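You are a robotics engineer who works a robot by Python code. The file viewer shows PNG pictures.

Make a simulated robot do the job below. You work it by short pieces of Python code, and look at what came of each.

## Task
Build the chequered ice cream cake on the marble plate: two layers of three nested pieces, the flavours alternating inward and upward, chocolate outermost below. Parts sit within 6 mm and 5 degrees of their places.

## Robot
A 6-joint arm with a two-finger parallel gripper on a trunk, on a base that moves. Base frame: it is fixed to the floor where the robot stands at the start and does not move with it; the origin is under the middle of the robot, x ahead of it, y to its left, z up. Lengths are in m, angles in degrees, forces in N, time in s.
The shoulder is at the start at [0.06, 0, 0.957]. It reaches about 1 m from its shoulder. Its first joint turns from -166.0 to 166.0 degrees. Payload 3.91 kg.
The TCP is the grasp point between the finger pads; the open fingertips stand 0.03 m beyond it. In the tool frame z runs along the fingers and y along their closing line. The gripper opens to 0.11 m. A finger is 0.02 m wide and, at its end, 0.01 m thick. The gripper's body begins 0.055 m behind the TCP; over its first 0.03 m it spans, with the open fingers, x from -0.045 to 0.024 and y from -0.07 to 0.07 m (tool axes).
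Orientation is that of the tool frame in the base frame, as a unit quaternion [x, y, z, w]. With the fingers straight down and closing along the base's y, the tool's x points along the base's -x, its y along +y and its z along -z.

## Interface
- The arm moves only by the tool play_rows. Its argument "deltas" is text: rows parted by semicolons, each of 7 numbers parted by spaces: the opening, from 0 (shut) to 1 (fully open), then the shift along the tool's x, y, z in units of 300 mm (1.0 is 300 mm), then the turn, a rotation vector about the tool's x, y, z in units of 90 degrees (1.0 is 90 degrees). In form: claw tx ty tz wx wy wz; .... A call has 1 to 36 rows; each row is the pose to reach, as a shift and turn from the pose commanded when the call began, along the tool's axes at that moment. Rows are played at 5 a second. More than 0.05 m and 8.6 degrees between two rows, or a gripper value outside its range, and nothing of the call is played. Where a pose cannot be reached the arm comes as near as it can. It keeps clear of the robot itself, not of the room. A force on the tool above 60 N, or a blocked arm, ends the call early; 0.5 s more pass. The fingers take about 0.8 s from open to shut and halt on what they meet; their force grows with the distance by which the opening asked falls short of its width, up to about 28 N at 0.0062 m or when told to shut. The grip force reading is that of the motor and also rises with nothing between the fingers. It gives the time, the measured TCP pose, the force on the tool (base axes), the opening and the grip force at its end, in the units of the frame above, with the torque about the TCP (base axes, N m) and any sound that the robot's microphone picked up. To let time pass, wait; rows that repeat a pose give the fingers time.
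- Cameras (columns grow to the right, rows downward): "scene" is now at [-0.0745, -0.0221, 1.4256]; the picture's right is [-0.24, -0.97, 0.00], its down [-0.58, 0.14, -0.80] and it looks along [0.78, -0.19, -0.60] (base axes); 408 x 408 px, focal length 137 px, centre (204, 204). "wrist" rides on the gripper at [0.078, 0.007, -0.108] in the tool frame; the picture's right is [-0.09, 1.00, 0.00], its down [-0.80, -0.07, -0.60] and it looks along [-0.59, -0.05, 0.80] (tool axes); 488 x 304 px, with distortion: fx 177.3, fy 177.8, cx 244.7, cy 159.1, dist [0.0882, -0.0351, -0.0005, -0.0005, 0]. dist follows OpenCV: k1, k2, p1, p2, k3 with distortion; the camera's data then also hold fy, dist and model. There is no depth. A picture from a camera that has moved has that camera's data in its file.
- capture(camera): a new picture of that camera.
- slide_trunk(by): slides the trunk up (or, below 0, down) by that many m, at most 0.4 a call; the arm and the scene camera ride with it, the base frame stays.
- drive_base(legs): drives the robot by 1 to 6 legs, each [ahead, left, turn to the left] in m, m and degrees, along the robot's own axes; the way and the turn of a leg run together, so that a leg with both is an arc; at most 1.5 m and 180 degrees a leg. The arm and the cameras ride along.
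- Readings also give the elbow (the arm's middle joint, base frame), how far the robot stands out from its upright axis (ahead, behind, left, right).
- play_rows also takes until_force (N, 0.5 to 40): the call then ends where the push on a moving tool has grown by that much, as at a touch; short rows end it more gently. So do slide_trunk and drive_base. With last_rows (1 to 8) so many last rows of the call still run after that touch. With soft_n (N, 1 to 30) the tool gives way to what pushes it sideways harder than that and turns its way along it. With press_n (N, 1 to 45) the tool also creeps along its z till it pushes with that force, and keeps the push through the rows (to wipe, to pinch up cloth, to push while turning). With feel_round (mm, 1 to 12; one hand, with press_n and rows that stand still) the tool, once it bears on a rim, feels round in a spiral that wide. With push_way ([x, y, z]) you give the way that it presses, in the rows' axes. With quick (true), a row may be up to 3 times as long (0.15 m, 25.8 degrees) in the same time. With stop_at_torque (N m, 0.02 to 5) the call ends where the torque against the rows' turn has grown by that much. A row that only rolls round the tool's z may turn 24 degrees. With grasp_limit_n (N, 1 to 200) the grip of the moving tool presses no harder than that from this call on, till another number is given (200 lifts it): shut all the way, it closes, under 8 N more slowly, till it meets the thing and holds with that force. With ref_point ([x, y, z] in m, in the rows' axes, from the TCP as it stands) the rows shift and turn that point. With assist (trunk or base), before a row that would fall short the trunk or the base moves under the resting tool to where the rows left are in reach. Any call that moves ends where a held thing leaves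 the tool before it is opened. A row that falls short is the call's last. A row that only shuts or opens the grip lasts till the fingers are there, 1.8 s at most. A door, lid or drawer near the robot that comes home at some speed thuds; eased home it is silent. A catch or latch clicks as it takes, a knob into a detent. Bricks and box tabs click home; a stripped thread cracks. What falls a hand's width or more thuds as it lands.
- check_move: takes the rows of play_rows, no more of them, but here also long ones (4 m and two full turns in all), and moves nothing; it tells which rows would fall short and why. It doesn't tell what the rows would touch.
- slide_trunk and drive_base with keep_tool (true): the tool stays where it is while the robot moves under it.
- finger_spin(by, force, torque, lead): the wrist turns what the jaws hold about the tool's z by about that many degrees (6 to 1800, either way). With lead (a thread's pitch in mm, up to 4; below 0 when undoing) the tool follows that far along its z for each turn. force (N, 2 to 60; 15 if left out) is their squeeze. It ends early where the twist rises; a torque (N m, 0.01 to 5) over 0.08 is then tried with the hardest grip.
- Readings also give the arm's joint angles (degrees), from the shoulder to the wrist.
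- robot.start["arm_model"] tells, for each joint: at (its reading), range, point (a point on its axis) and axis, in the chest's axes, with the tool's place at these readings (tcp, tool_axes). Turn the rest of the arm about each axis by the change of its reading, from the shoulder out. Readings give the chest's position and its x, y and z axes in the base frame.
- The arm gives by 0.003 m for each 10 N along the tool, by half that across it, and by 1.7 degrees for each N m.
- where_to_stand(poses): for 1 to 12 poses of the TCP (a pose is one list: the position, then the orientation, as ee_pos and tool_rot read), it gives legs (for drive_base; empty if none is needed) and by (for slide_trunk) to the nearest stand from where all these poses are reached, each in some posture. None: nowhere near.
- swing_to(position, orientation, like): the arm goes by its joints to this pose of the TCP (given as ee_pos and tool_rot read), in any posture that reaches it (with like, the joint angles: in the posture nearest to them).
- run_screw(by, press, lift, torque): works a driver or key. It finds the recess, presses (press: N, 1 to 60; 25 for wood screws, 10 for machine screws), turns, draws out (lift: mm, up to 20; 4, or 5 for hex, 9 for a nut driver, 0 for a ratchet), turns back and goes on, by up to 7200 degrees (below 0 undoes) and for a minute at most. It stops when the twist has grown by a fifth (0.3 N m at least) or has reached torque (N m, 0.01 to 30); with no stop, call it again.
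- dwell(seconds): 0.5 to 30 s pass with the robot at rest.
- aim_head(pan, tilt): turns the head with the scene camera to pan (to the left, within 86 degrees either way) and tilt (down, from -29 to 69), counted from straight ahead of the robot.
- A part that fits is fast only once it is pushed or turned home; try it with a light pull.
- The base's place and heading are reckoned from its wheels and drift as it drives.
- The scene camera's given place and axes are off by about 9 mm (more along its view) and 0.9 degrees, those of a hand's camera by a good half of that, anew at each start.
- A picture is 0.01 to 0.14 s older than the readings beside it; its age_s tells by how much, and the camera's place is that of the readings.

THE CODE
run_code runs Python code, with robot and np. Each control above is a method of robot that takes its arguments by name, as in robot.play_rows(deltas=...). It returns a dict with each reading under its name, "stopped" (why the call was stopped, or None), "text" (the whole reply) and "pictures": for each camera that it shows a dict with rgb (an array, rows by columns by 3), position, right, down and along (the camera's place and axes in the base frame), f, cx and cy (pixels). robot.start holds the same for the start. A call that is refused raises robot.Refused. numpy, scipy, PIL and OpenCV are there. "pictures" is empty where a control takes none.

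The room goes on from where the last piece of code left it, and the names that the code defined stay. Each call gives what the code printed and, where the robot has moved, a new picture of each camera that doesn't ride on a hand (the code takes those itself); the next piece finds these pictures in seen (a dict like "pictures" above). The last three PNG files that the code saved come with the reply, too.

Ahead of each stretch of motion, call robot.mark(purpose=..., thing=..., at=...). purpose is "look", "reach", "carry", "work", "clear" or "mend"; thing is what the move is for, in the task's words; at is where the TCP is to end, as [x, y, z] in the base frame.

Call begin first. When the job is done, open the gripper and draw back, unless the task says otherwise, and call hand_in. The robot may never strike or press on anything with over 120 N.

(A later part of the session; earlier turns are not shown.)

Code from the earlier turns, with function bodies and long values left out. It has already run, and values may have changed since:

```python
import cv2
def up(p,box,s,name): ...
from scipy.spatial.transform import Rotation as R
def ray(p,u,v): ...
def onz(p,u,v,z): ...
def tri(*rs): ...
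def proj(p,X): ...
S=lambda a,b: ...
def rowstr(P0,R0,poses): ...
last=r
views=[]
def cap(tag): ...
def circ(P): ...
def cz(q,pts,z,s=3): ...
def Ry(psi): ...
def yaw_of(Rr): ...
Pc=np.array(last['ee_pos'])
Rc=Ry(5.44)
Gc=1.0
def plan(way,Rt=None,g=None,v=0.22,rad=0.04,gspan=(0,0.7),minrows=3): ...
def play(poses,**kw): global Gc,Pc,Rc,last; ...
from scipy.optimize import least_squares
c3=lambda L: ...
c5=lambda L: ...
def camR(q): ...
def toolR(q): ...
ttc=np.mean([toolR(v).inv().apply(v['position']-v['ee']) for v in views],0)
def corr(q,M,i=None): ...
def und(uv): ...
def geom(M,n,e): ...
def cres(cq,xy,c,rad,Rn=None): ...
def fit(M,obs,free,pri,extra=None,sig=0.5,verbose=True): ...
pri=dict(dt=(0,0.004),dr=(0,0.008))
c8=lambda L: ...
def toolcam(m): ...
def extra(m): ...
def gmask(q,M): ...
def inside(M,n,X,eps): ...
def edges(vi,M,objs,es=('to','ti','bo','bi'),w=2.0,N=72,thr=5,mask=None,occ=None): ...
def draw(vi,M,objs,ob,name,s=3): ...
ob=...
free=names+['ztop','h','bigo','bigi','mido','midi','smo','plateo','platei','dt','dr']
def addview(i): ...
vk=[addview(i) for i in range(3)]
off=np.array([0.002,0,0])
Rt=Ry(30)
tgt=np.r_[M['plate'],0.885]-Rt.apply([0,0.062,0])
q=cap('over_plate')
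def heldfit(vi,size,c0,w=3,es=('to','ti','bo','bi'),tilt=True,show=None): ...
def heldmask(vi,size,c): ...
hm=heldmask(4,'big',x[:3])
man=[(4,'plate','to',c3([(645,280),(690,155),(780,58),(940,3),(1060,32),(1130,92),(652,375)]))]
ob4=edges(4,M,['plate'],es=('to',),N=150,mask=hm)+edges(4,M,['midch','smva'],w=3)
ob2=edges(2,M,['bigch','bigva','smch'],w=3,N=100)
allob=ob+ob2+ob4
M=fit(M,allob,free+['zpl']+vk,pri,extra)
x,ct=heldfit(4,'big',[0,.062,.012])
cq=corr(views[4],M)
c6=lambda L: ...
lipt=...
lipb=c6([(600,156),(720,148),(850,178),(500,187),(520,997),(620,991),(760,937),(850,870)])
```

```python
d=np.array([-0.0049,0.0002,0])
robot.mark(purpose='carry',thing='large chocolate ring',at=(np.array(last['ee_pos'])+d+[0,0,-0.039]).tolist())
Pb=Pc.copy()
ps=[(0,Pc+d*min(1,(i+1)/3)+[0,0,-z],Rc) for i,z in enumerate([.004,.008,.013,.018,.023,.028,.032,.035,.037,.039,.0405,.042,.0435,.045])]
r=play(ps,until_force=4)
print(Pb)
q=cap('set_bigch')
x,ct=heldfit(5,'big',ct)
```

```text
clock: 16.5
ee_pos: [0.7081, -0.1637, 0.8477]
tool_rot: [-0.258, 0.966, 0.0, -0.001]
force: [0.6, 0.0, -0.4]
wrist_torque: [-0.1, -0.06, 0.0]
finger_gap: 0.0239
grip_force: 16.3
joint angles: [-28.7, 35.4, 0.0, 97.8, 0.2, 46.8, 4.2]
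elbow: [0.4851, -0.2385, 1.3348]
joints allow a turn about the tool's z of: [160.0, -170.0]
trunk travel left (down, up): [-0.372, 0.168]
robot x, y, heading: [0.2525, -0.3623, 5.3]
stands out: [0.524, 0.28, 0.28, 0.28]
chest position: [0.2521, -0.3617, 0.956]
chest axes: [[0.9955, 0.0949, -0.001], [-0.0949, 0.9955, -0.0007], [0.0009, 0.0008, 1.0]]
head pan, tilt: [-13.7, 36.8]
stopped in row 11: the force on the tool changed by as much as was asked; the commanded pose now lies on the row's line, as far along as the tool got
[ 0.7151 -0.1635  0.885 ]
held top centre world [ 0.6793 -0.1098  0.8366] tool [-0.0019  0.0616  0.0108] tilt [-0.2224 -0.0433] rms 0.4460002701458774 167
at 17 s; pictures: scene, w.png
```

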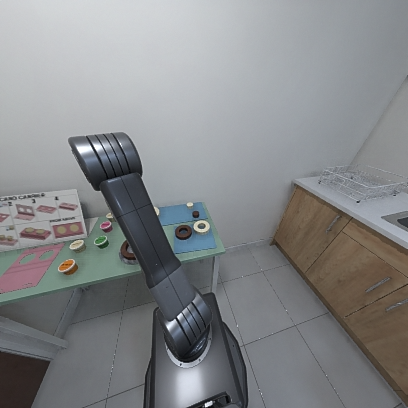

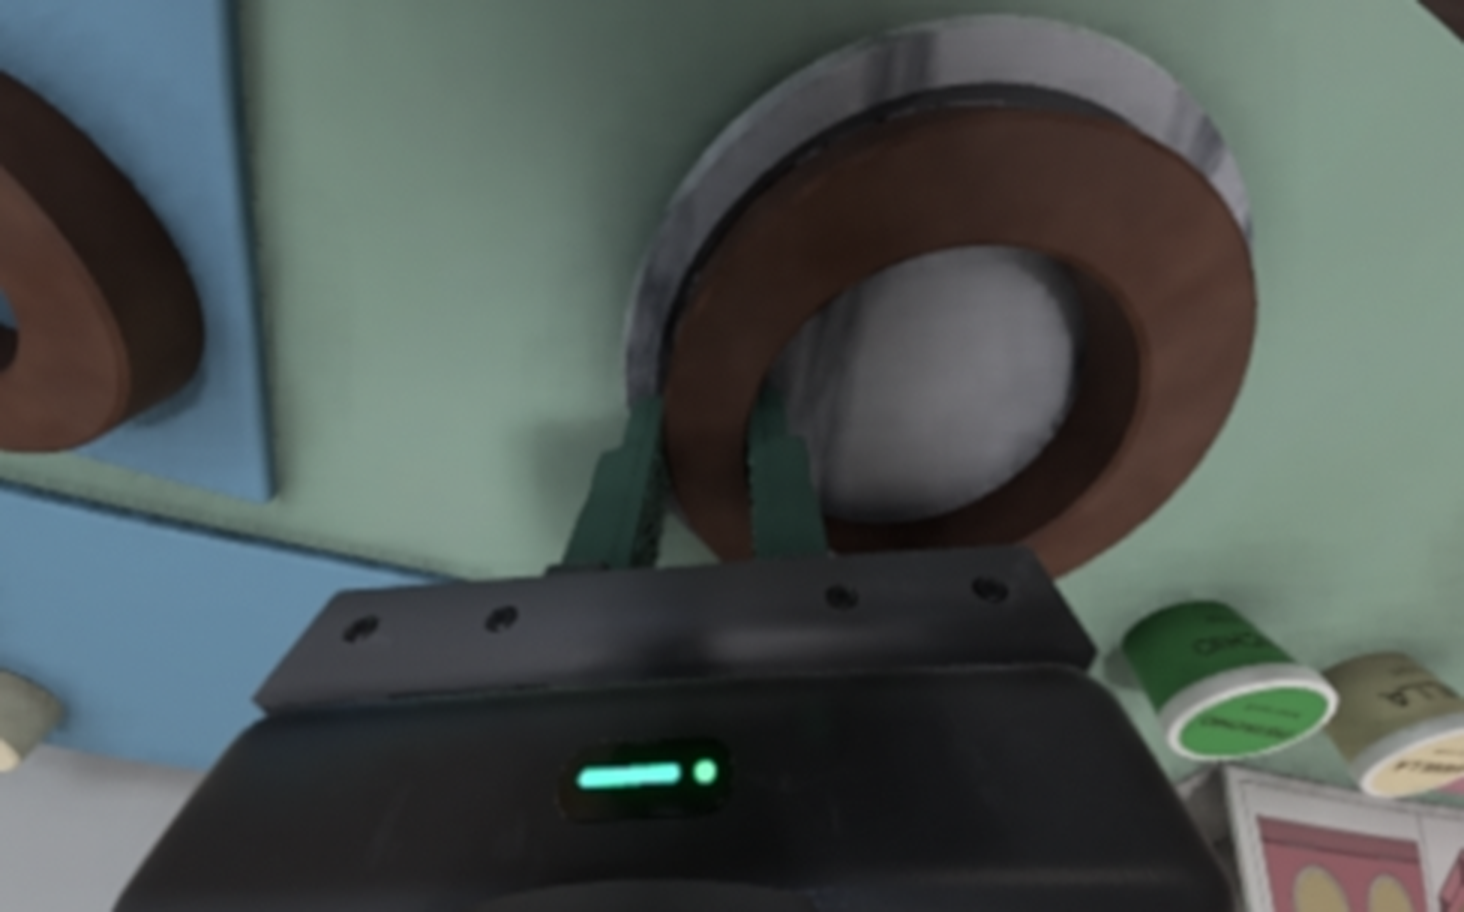

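```python
Rc=Ry(29.9);Pc=np.array([0.7083,-0.1632,0.8474]);off=np.zeros(3)
robot.mark(purpose='clear',thing='large chocolate ring',at=(Pc+[0,0,0.06]).tolist())
r=play([(0.38,Pc,Rc)])
tgt=np.r_[M['midva'],0.8538]
robot.mark(purpose='reach',thing='middle vanilla ring',at=tgt.tolist())
r=play(plan([Pc+[0,0,0.075],tgt+[0,0,0.065],tgt+[0,0,0.028]],Ry(-22),1.0,v=0.22,rad=0.035,gspan=(0.35,0.8)))
q=cap('pre_midva');vi=len(views)-1
o=edges(vi,M,['midva','midch','smch','smva'],w=4,N=100)
m2=fit(M,o,['midva','midch','smch','smva','ztop'],pri)
draw(vi,m2,['midva','midch','smch','smva'],o,'w.png')
```

```text
t 17.3 ee [0.7081, -0.1632, 0.8477] err [-0.0002  0.      0.0003] rot err [-0.03  0.11  0.01] F [0.2, 0.5, 1.0] T [-0.01, -0.04, 0.03] gap 0.0419 grip 0.0
   mean force: [0.16, 0.28, 0.34]
   joints allow a turn about the tool's z of: [160.0, -170.0]
t 20.8 ee [0.7698, -0.4674, 0.8836] err [ 0.0009 -0.0027  0.0018] rot err [ 0.09 -0.13 -0.01] F [-0.5, -0.3, -0.7] T [0.01, -0.04, -0.02] gap 0.1101 grip 0.1
   joints allow a turn about the tool's z of: [150.0, -190.0]
midva [ 0.7677 -0.4651] +- [0.0001 0.0001]
midch [ 0.7464 -0.3547] +- [0.0001 0.0001]
smch [ 0.8953 -0.443 ] +- [0.0002 0.0004]
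smva [ 1.     -0.4104] +- [0.1 0.1]
ztop [0.832] +- [0.0001]
rms px 0.38443900999796005
at 21 s; pictures: scene, w.png
```

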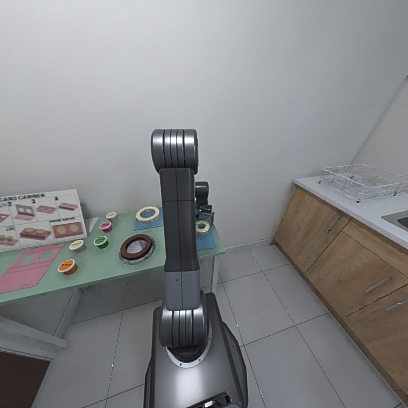

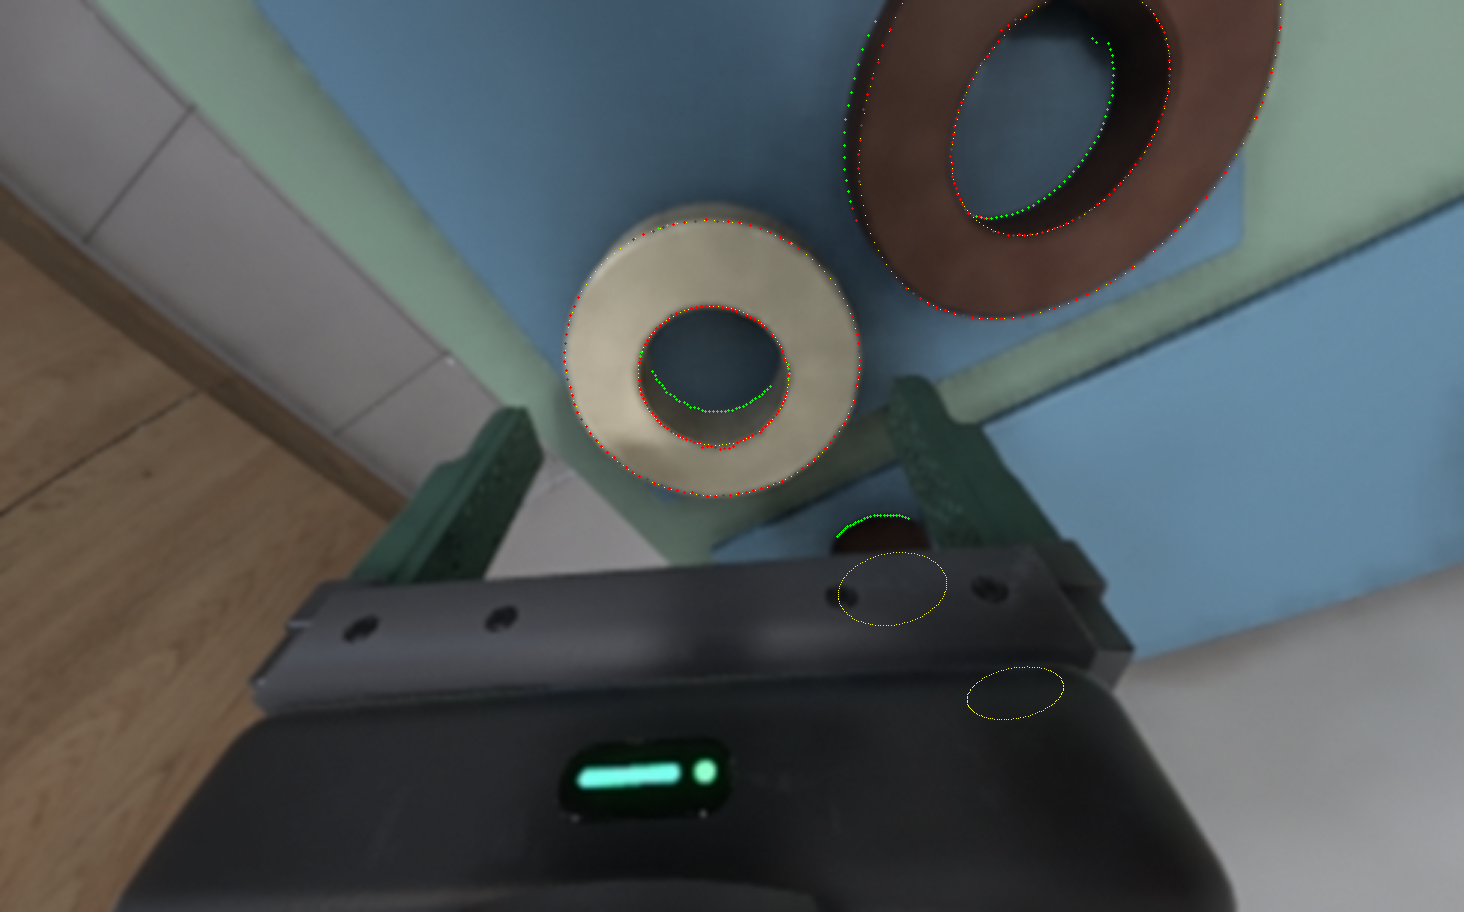

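```python
x,ct=heldfit(vi,'mid',[0.002,0.001,0.051],w=4,tilt=False)
d=Rc.apply(ct-[0,0,0.022]);print(d)
tg=Pc+d
ps=plan([Pc+d*[1,1,.45],tg],v=0.07)
r=play(ps+[(1,tg,Rc),(0,tg,Rc)],grasp_limit_n=15)
q=cap('grip_midva');vi=len(views)-1
x,ct=heldfit(vi,'mid',[0,0,0.022],w=4,show='w.png')
```

```text
held top centre world [ 0.7677 -0.4651  0.8319] tool [0.0028 0.0006 0.0514] tilt [0.     0.0001] rms 0.2896872318383948 294
[-0.0024  0.0017 -0.0294]
t 22.9 ee [0.7668, -0.4655, 0.8539] err [ 0.0003 -0.0024  0.0015] rot err [-0.07  0.25 -0.01] F [-0.8, -0.3, 1.9] T [0.01, 0.01, -0.02] gap 0.0967 grip 14.3
   mean force: [0.01, 0.04, 0.07]
   joints allow a turn about the tool's z of: [150.0, -190.0]
held top centre world [ 0.7692 -0.4661  0.832 ] tool [-0.0021 -0.0001  0.022 ] tilt [0.0668 0.4198] rms 0.25220728917240764 266
at 23 s; pictures: scene, w.png
```

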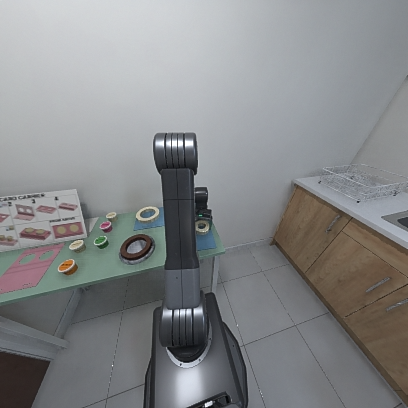

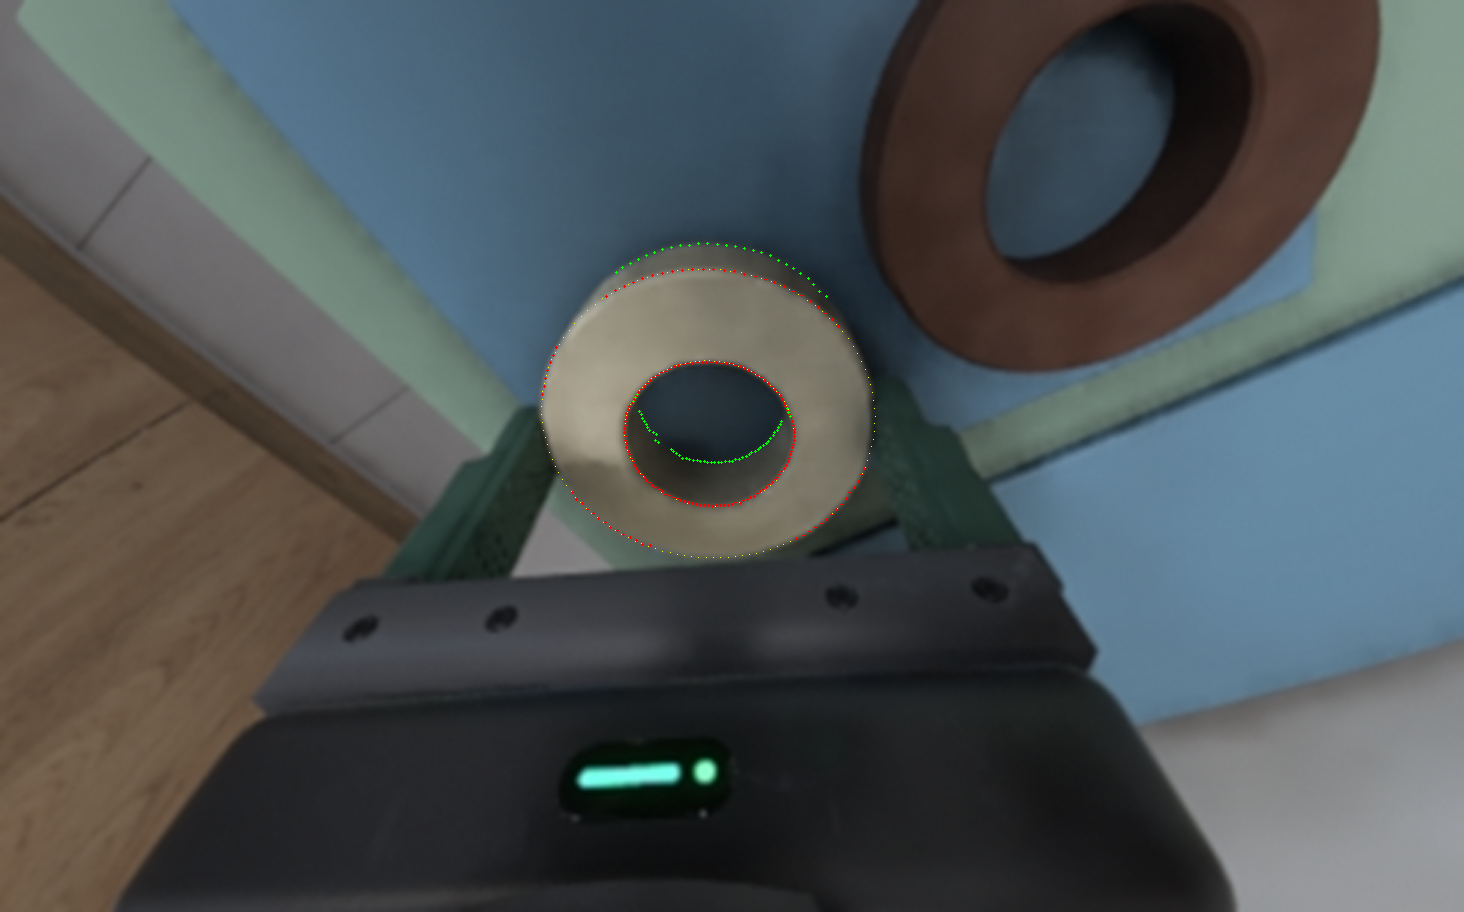

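```python
def sync():
    global Pc
    Pc=np.array(last['ee_pos'])
sync()
C=np.array([0.6797,-0.1095]);Z1=0.8367;H=0.0247
Rt=Ry(10);tgt=np.r_[C,Z1+0.012+H]-Rt.apply(ct)
robot.mark(purpose='carry',thing='middle vanilla ring',at=[tgt[0],tgt[1],Z1+0.031])
r=play(plan([Pc+[0,0,0.07],tgt+[0,0,0.03],tgt],Rt,v=0.2,rad=0.035))
q=cap('over_midva');vi=len(views)-1
x,ct=heldfit(vi,'mid',ct,w=3)
def targetfit(vi,size,c,mask,w=4,es=('to','ti'),zsig=None,show=None,N=150):
    q=views[vi];cq=corr(q,M);m=dict(M);n=size+'T';x=np.array(c,float)
    for it in range(3):
        m[n]=x[:2];m['ztop']=x[2:3]
        o=edges(vi,m,[n],es=es,w=w if it==0 else 2,N=N,mask=mask);U=[(e,und(uv)) for _,_,e,uv in o]
        f=lambda x:np.concatenate([cres(cq,xy,x-[0,0,M['h'][0] if e[0]=='b' else 0],M[size+e[1]][0]) for e,xy in U]+([[(x[2]-c[2])/zsig]] if zsig else []))
        s=least_squares(f,x,loss='soft_l1',f_scale=.5,x_scale=.001);x=s.x
    print('target top centre',x,'rms',np.sqrt(np.mean(s.fun**2)),[(e,len(u)) for e,u in U])
    if show: draw(vi,m,[n],o,show)
    return x
t=targetfit(vi,'big',np.r_[C,Z1],heldmask(vi,'mid',x[:3]),show='w.png')
```

```text
t 27.4 ee [0.677, -0.1091, 0.8965] err [-0.0006  0.0006  0.0011] rot err [-0.22 -0.13  0.1 ] F [0.2, -0.1, -0.5] T [0.01, 0.04, -0.02] gap 0.0966 grip 13.8
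   joints allow a turn about the tool's z of: [140.0, -200.0]
held top centre world [ 0.6801 -0.1081  0.8737] tool [-0.002  -0.0001  0.0217] tilt [-0.0342  0.5844] rms 0.3591351662466592 252
target top centre [ 0.6791 -0.1084  0.8347] rms 0.7428707614033722 [('to', 40), ('ti', 34)]
at 27 s; pictures: scene, w.png
```

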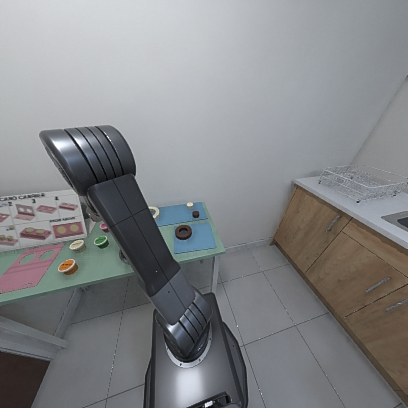

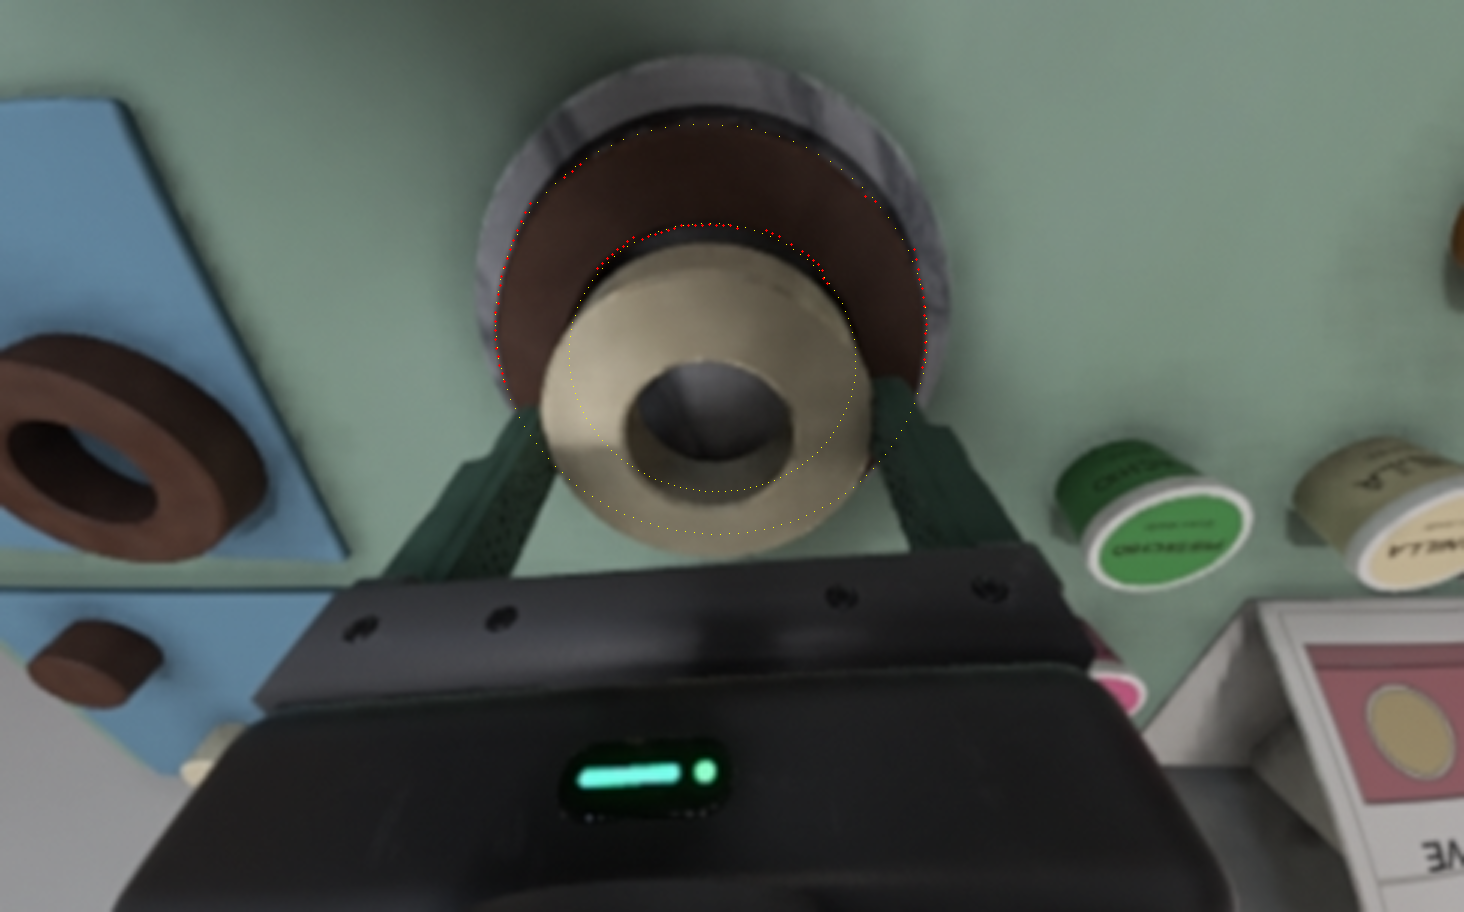

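```python
def lower(dxy,dz,uf=3,step=0.004):
    n=int(np.ceil(dz/step));d=np.r_[dxy,0]
    return play([(Gc,Pc+d*min(1,(i+1)/2)+[0,0,-dz*(i+1)/n],Rc) for i in range(n)],until_force=uf)
r=lower([-0.0008,-0.0004],0.028)
q=cap('in_midva');vi=len(views)-1
x,ct=heldfit(vi,'mid',ct,w=3,es=('to','ti','bi'))
up(q,(150,10,330,190),6,'a.png')
```

```text
clock: 29.5
ee_pos: [0.6772, -0.1081, 0.871]
tool_rot: [-0.088, 0.996, -0.002, 0.001]
force: [0.3, 0.1, -0.6]
wrist_torque: [0.01, -0.02, 0.0]
finger_gap: 0.0966
grip_force: 13.7
joint angles: [-37.1, 33.0, 0.0, 96.8, -0.2, 50.2, 32.6]
elbow: [0.4512, -0.2258, 1.3439]
joints allow a turn about the tool's z of: [140.0, -200.0]
trunk travel left (down, up): [-0.372, 0.168]
robot x, y, heading: [0.2525, -0.3623, 5.3]
stands out: [0.499, 0.28, 0.322, 0.28]
chest position: [0.2513, -0.3611, 0.9571]
chest axes: [[0.9955, 0.0948, -0.0008], [-0.0948, 0.9955, -0.0009], [0.0007, 0.0009, 1.0]]
head pan, tilt: [-13.7, 36.8]
stopped in row 7: the force on the tool changed by as much as was asked; the commanded pose now lies on the row's line, as far along as the tool got
held top centre world [ 0.6789 -0.1091  0.8483] tool [-0.0017 -0.0001  0.0211] tilt [0.1133 0.7766] rms 0.4209549278814333 240
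at 30 s; pictures: scene, w.png, a.png
```

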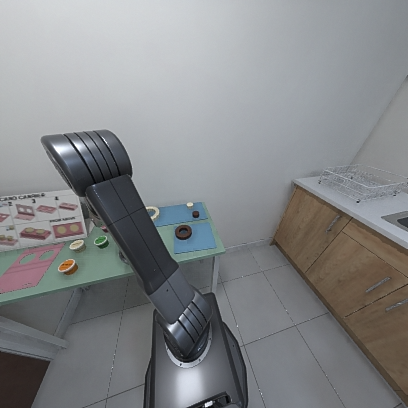

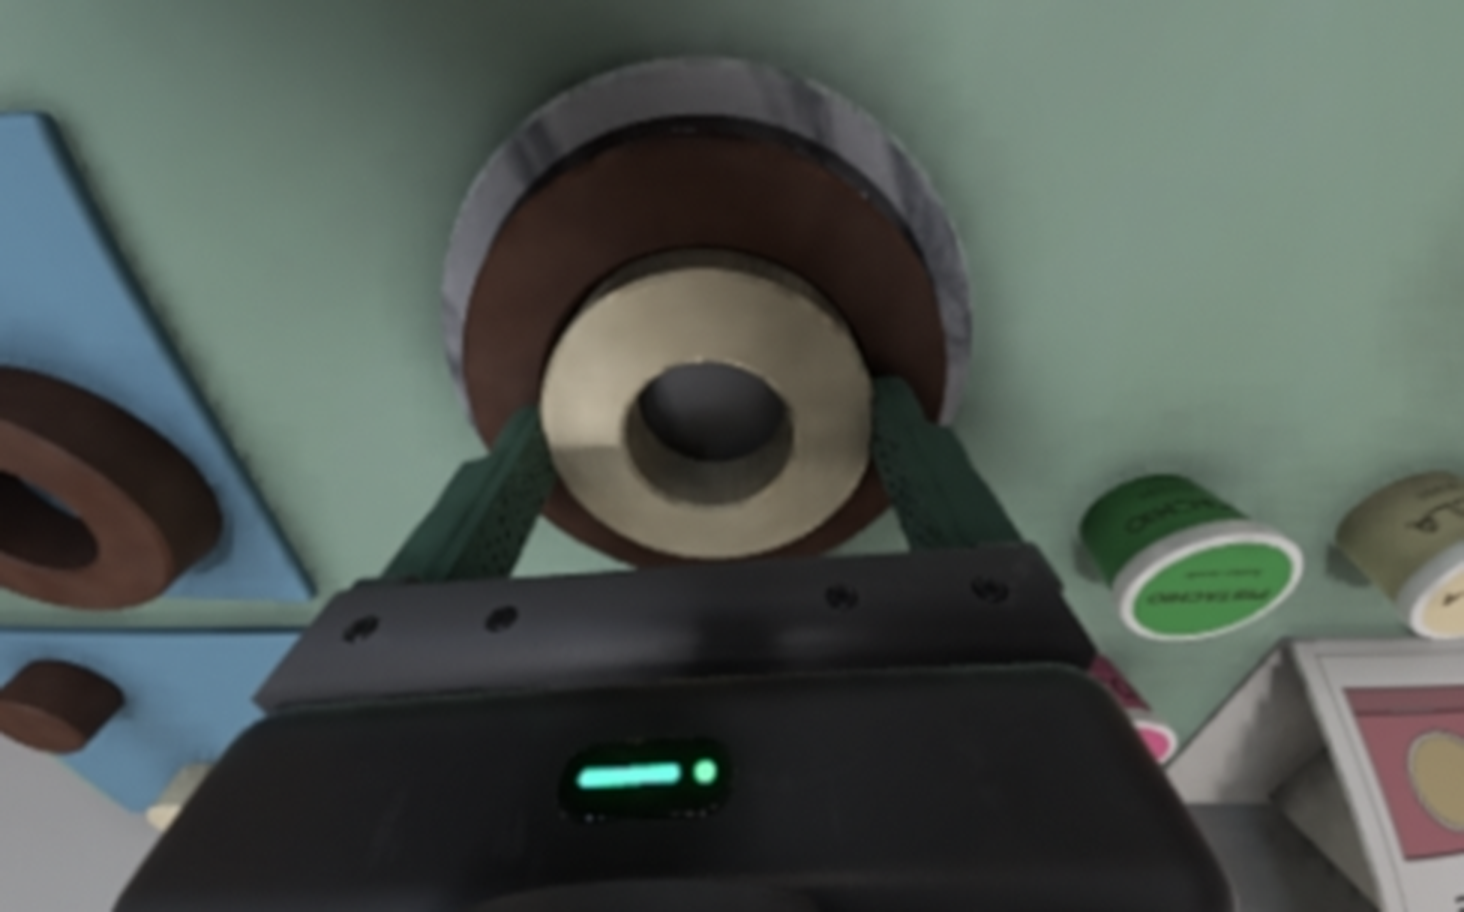

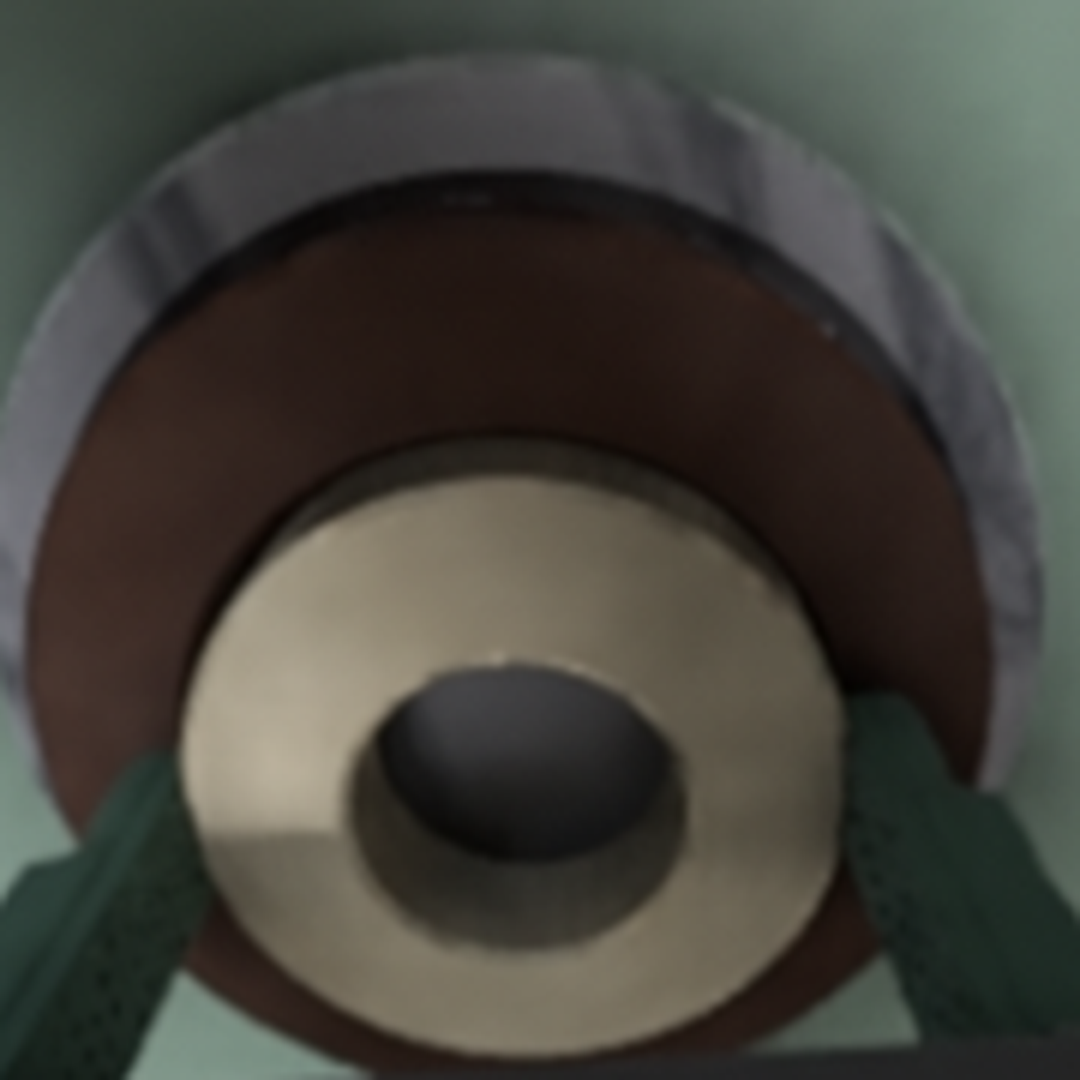

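```python
t=targetfit(vi,'big',np.r_[C,Z1],heldmask(vi,'mid',x[:3]),es=('to',),show='a.png')
Rc=Ry(10.05);Pc=np.array([0.6768,-0.1089,0.8703])
robot.mark(purpose='clear',thing='middle vanilla ring',at=(Pc+[0,0,0.05]).tolist())
r=play([(0.97,Pc,Rc)])
q=cap('rel_midva');vi=len(views)-1
x,_=heldfit(vi,'mid',[-0.002,0,0.033],w=4,es=('to','ti'),show='b.png')
```

```text
target top centre [ 0.679  -0.1102  0.834 ] rms 0.6150950327413022 [('to', 52)]
t 30.5 ee [0.6767, -0.1082, 0.8714] err [-0.0001  0.0007  0.0011] rot err [-0.34 -0.03  0.05] F [-0.2, -0.1, -0.2] T [0.0, -0.01, 0.02] gap 0.1063 grip 0.1
   mean force: [0.15, -0.13, -0.35]
   joints allow a turn about the tool's z of: [140.0, -200.0]
held top centre world [ 0.6791 -0.1094  0.8345] tool [-0.0023 -0.0004  0.0354] tilt [ 0.4398 -0.4889] rms 0.40824650781919336 225
at 31 s; pictures: scene, a.png, w.png, b.png
```

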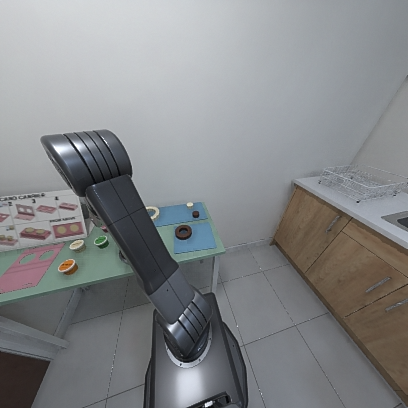

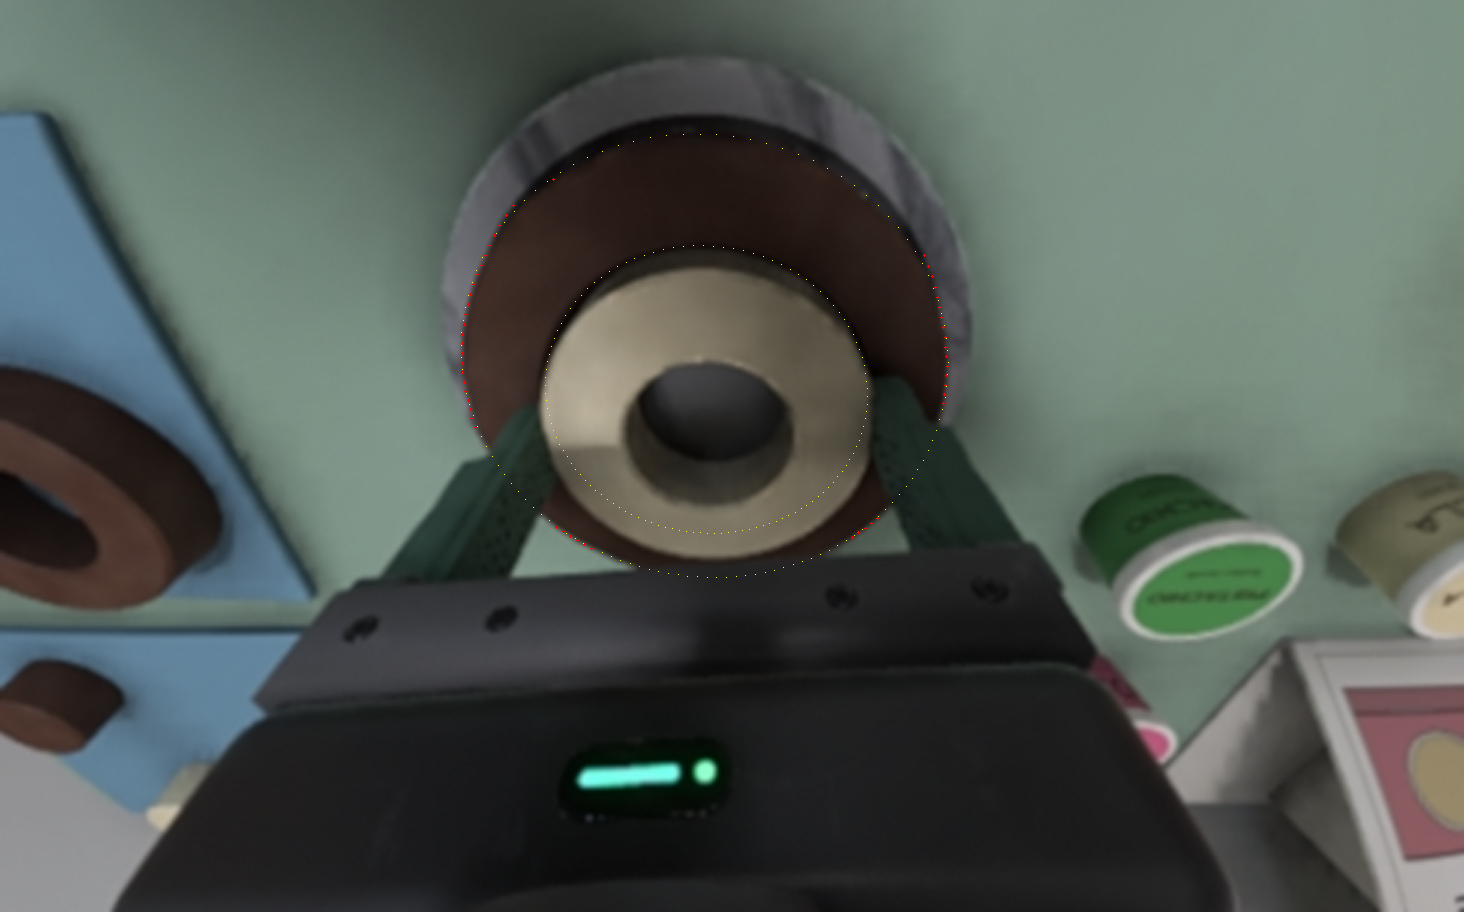

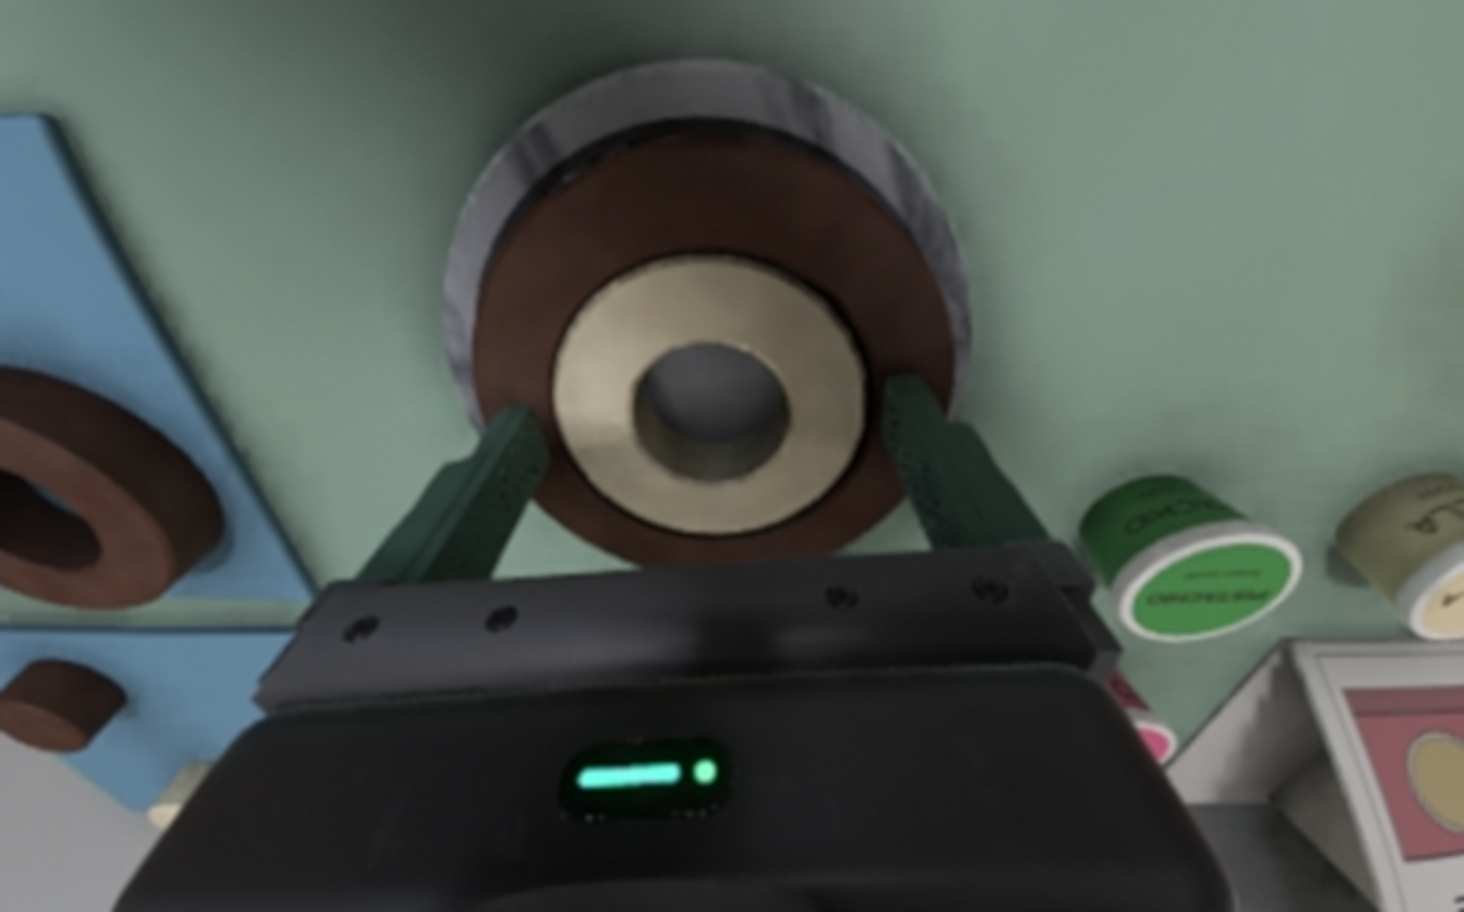

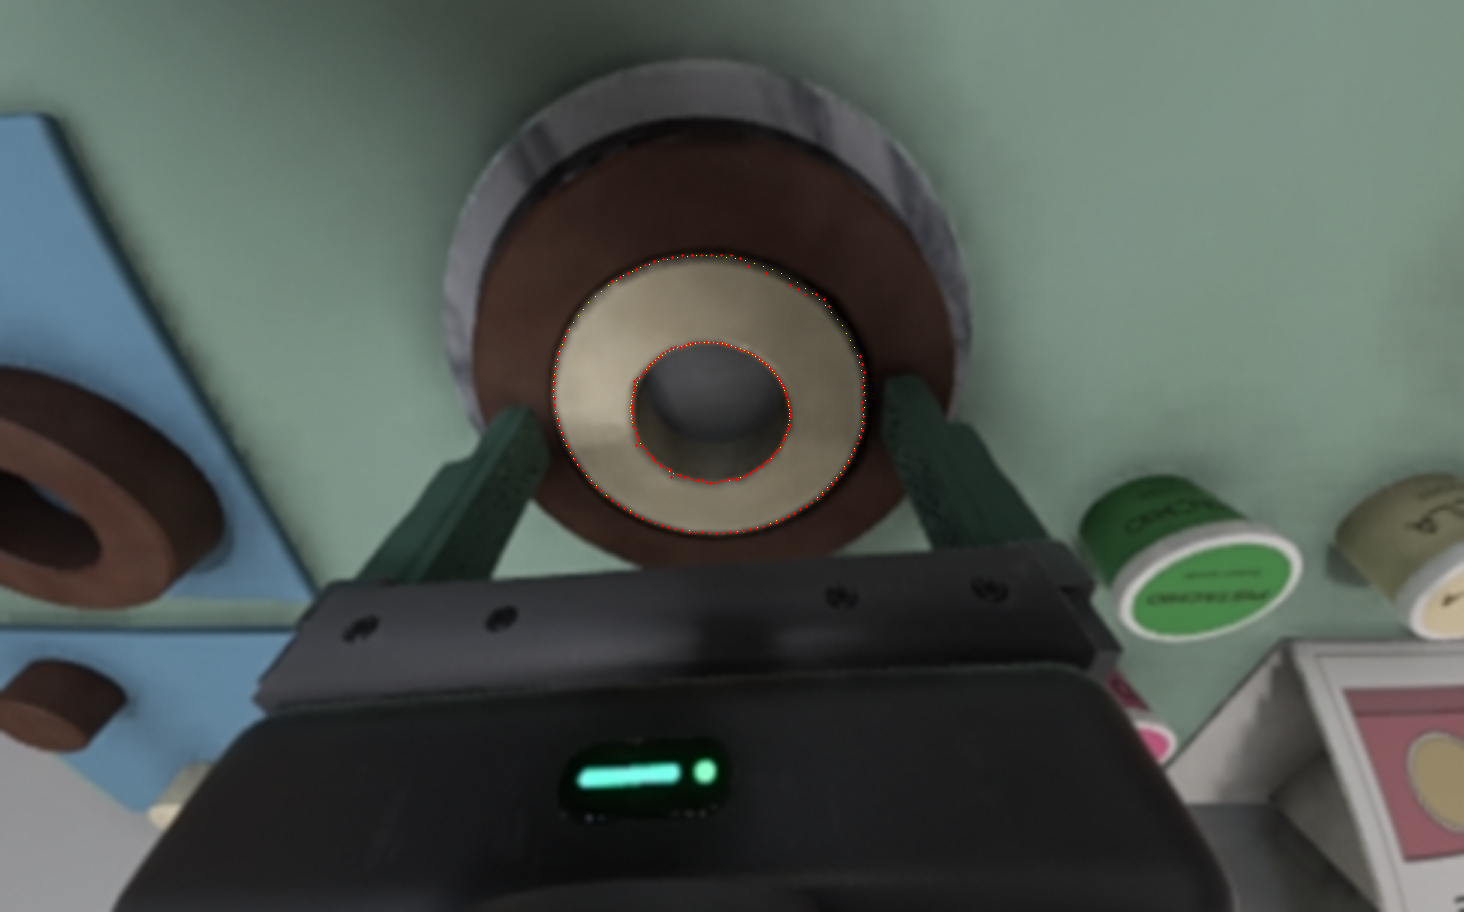

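```python
t=targetfit(vi,'big',np.r_[0.679,-0.108,0.8345],None,es=('to',),zsig=0.0003)
o=edges(vi,M,['plate'],es=('to',),N=150,w=3,mask=heldmask(vi,'big',t));m2=fit(M,o,['plate','zpl'],pri)
Z1=0.8347
sync()
tgt=np.r_[M['smch'],0.856]
robot.mark(purpose='reach',thing='chocolate core',at=tgt.tolist())
r=play(plan([Pc+[0,0,0.05],tgt+[0,0,0.06],tgt+[0,0,0.026]],Ry(-8),0.62,v=0.22,rad=0.035,gspan=(0.3,0.8)))
q=cap('pre_smch');vi=len(views)-1
x,ct=heldfit(vi,'sm',[0,0,0.051],w=4,tilt=False,show='w.png')
```

```text
target top centre [ 0.6788 -0.1079  0.8343] rms 0.5679156954093015 [('to', 53)]
plate [ 0.6802 -0.1106] +- [0.0001 0.0001]
zpl [0.8091] +- [0.0003]
rms px 0.5517096127879579
t 35.0 ee [0.8973, -0.4439, 0.8811] err [ 0.0011 -0.0017 -0.0009] rot err [-0.11  0.01  0.09] F [0.2, 0.0, 0.3] T [0.01, 0.02, -0.01] gap 0.0676 grip 0.1
   joints allow a turn about the tool's z of: [160.0, -170.0]
held top centre world [ 0.8961 -0.4427  0.8308] tool [0.0018 0.0006 0.0494] tilt [-0. -0.] rms 0.23419480076248494 136
at 35 s; pictures: scene, w.png
```

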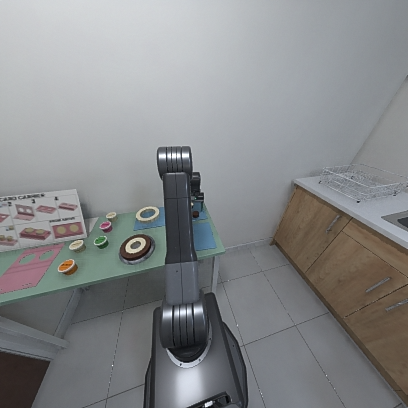

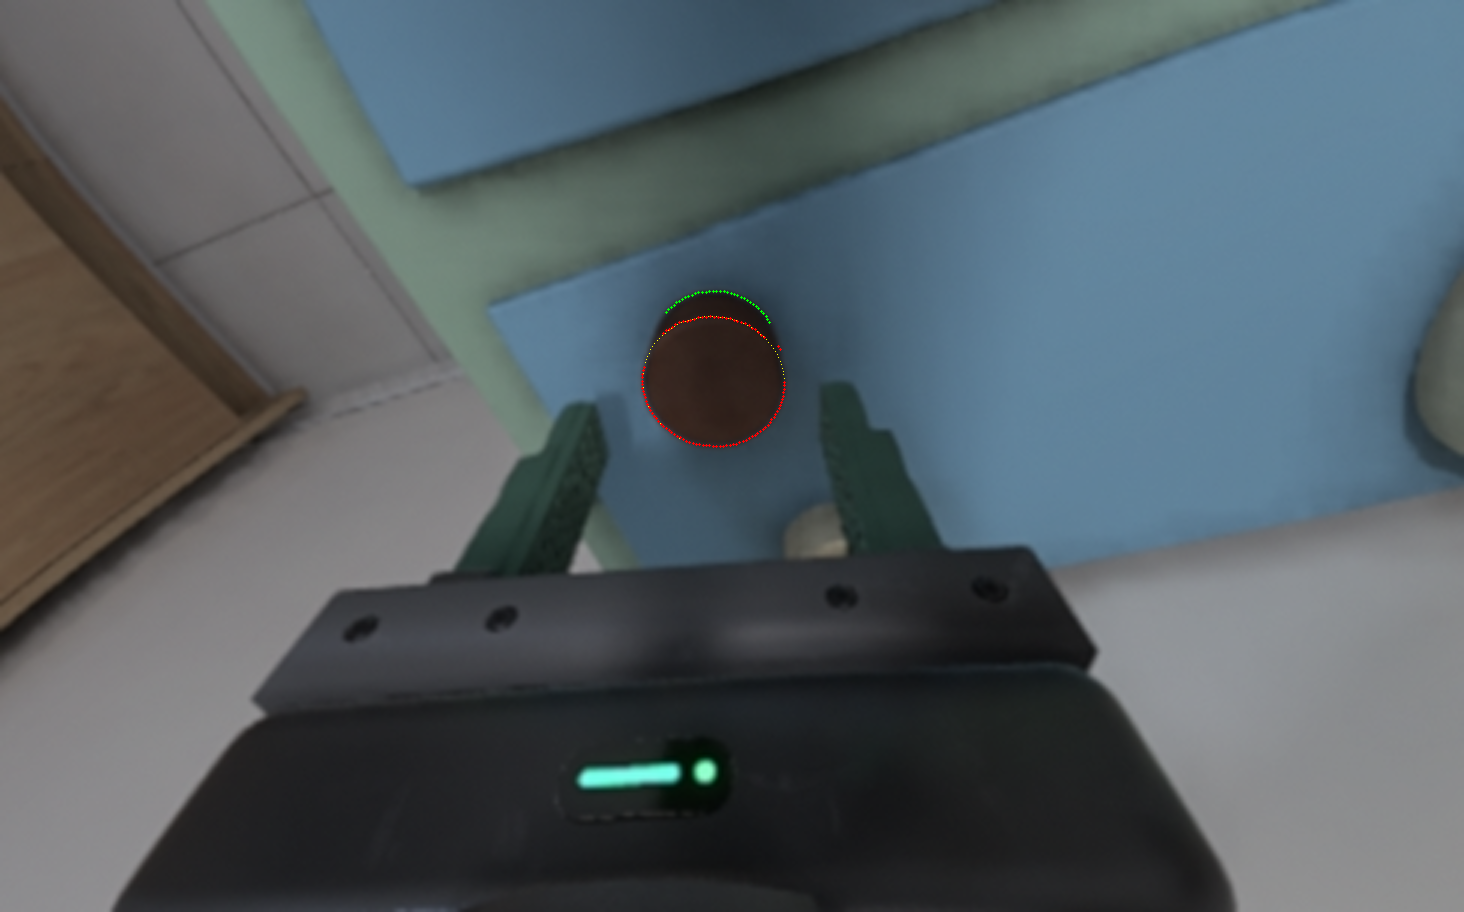

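```python
d=Rc.apply(ct-[-0.0005,0,0.024]);print(d)
tg=Pc+d
ps=plan([Pc+d*[1,1,.45],tg],v=0.07)
r=play(ps+[(Gc,tg,Rc),(0,tg,Rc)],grasp_limit_n=12)
q=cap('grip_smch');vi=len(views)-1
x,ct=heldfit(vi,'sm',[0,0,0.024],w=4,tilt=False,show='w.png')
```

```text
[-0.0022  0.0009 -0.0254]
t 37.7 ee [0.8957, -0.4427, 0.8544] err [ 0.0016 -0.0015 -0.0022] rot err [-0.1   0.24  0.09] F [0.2, 1.4, 0.5] T [0.0, -0.01, 0.0] gap 0.0468 grip 10.5
   mean force: [0.03, -0.03, 0.01]
   joints allow a turn about the tool's z of: [160.0, -170.0]
held top centre world [ 0.8947 -0.4445  0.8312] tool [-0.0007 -0.0003  0.0244] tilt [-0.  0.] rms 0.23988017063111605 111
at 38 s; pictures: scene, w.png
```

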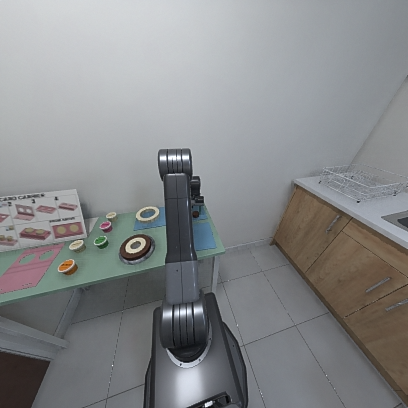

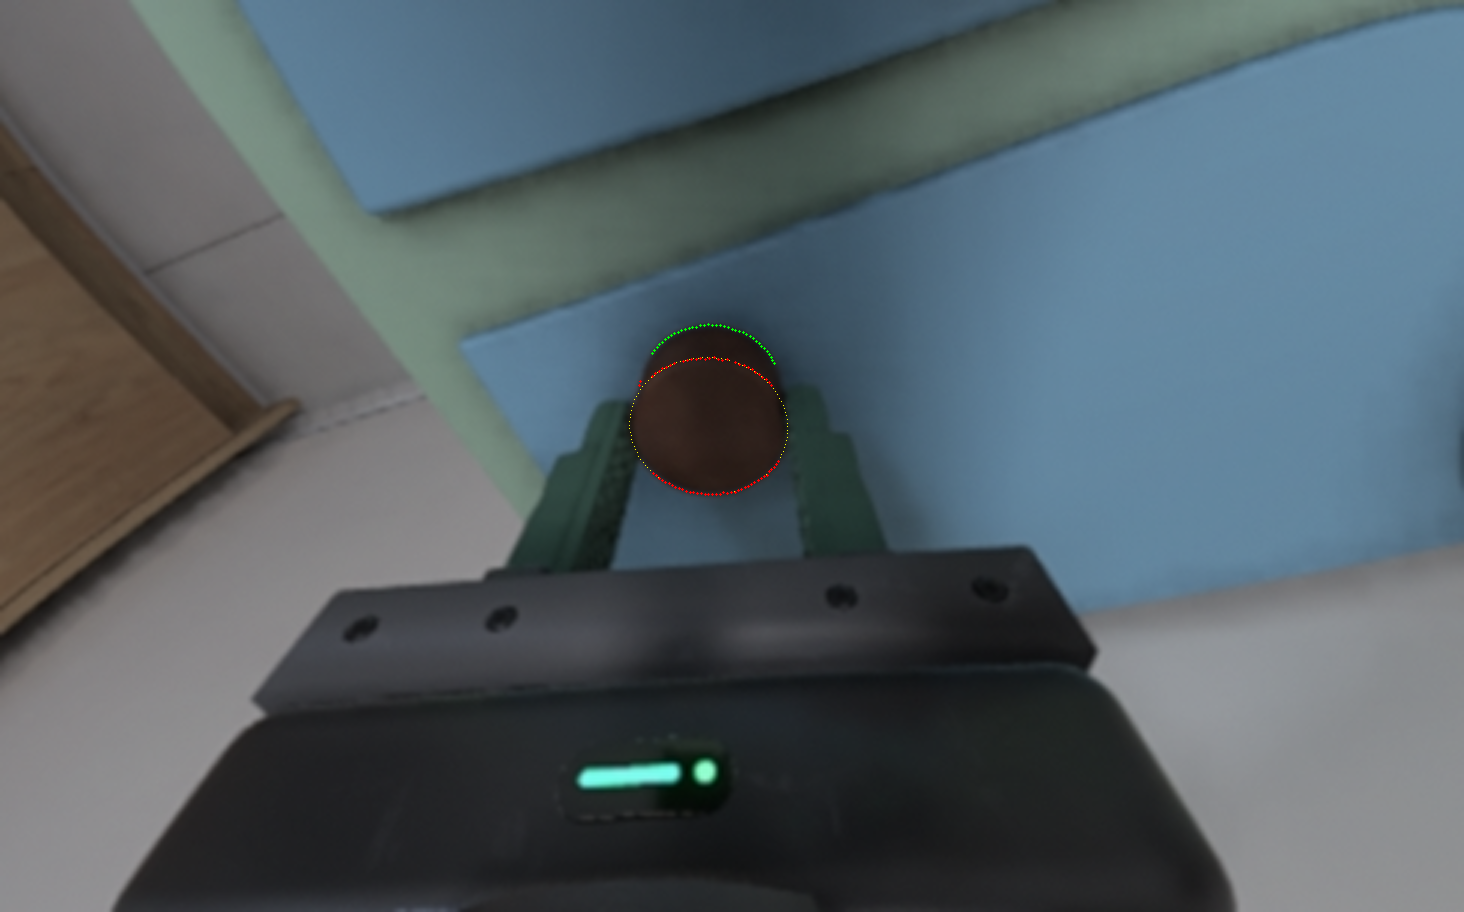

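```python
def sync():
    global Pc
    q=views[-1];Pc=(np.array(last['ee_pos'])+q['position']-toolR(q).apply(ttc))/2
sync()
C=np.array([0.6791,-0.1094])
Rt=Ry(10);tgt=np.r_[C,Z1+0.012+H]-Rt.apply(ct)
robot.mark(purpose='carry',thing='chocolate core',at=[tgt[0],tgt[1],Z1+0.035])
r=play(plan([Pc+[0,0,0.065],tgt+[0,0,0.025],tgt],Rt,v=0.2,rad=0.035))
q=cap('over_smch');vi=len(views)-1
x,ct=heldfit(vi,'sm',ct,w=3)
t=targetfit(vi,'mid',np.r_[C,Z1],heldmask(vi,'sm',x[:3]),show='w.png')
```

```text
t 42.1 ee [0.6771, -0.1051, 0.8979] err [-0.0012  0.0042  0.0021] rot err [-0.14  0.33  0.1 ] F [0.6, 0.0, 0.2] T [0.01, 0.02, 0.03] gap 0.0468 grip 10.9
   joints allow a turn about the tool's z of: [140.0, -200.0]
held top centre world [ 0.6764 -0.1067  0.8776] tool [ 0.001  -0.0009  0.0193] tilt [3.0522 1.4666] rms 0.6666063770746247 83
target top centre [ 0.6782 -0.1079  0.8357] rms 0.4022537007741592 [('to', 60), ('ti', 58)]
at 42 s; pictures: scene, w.png
```

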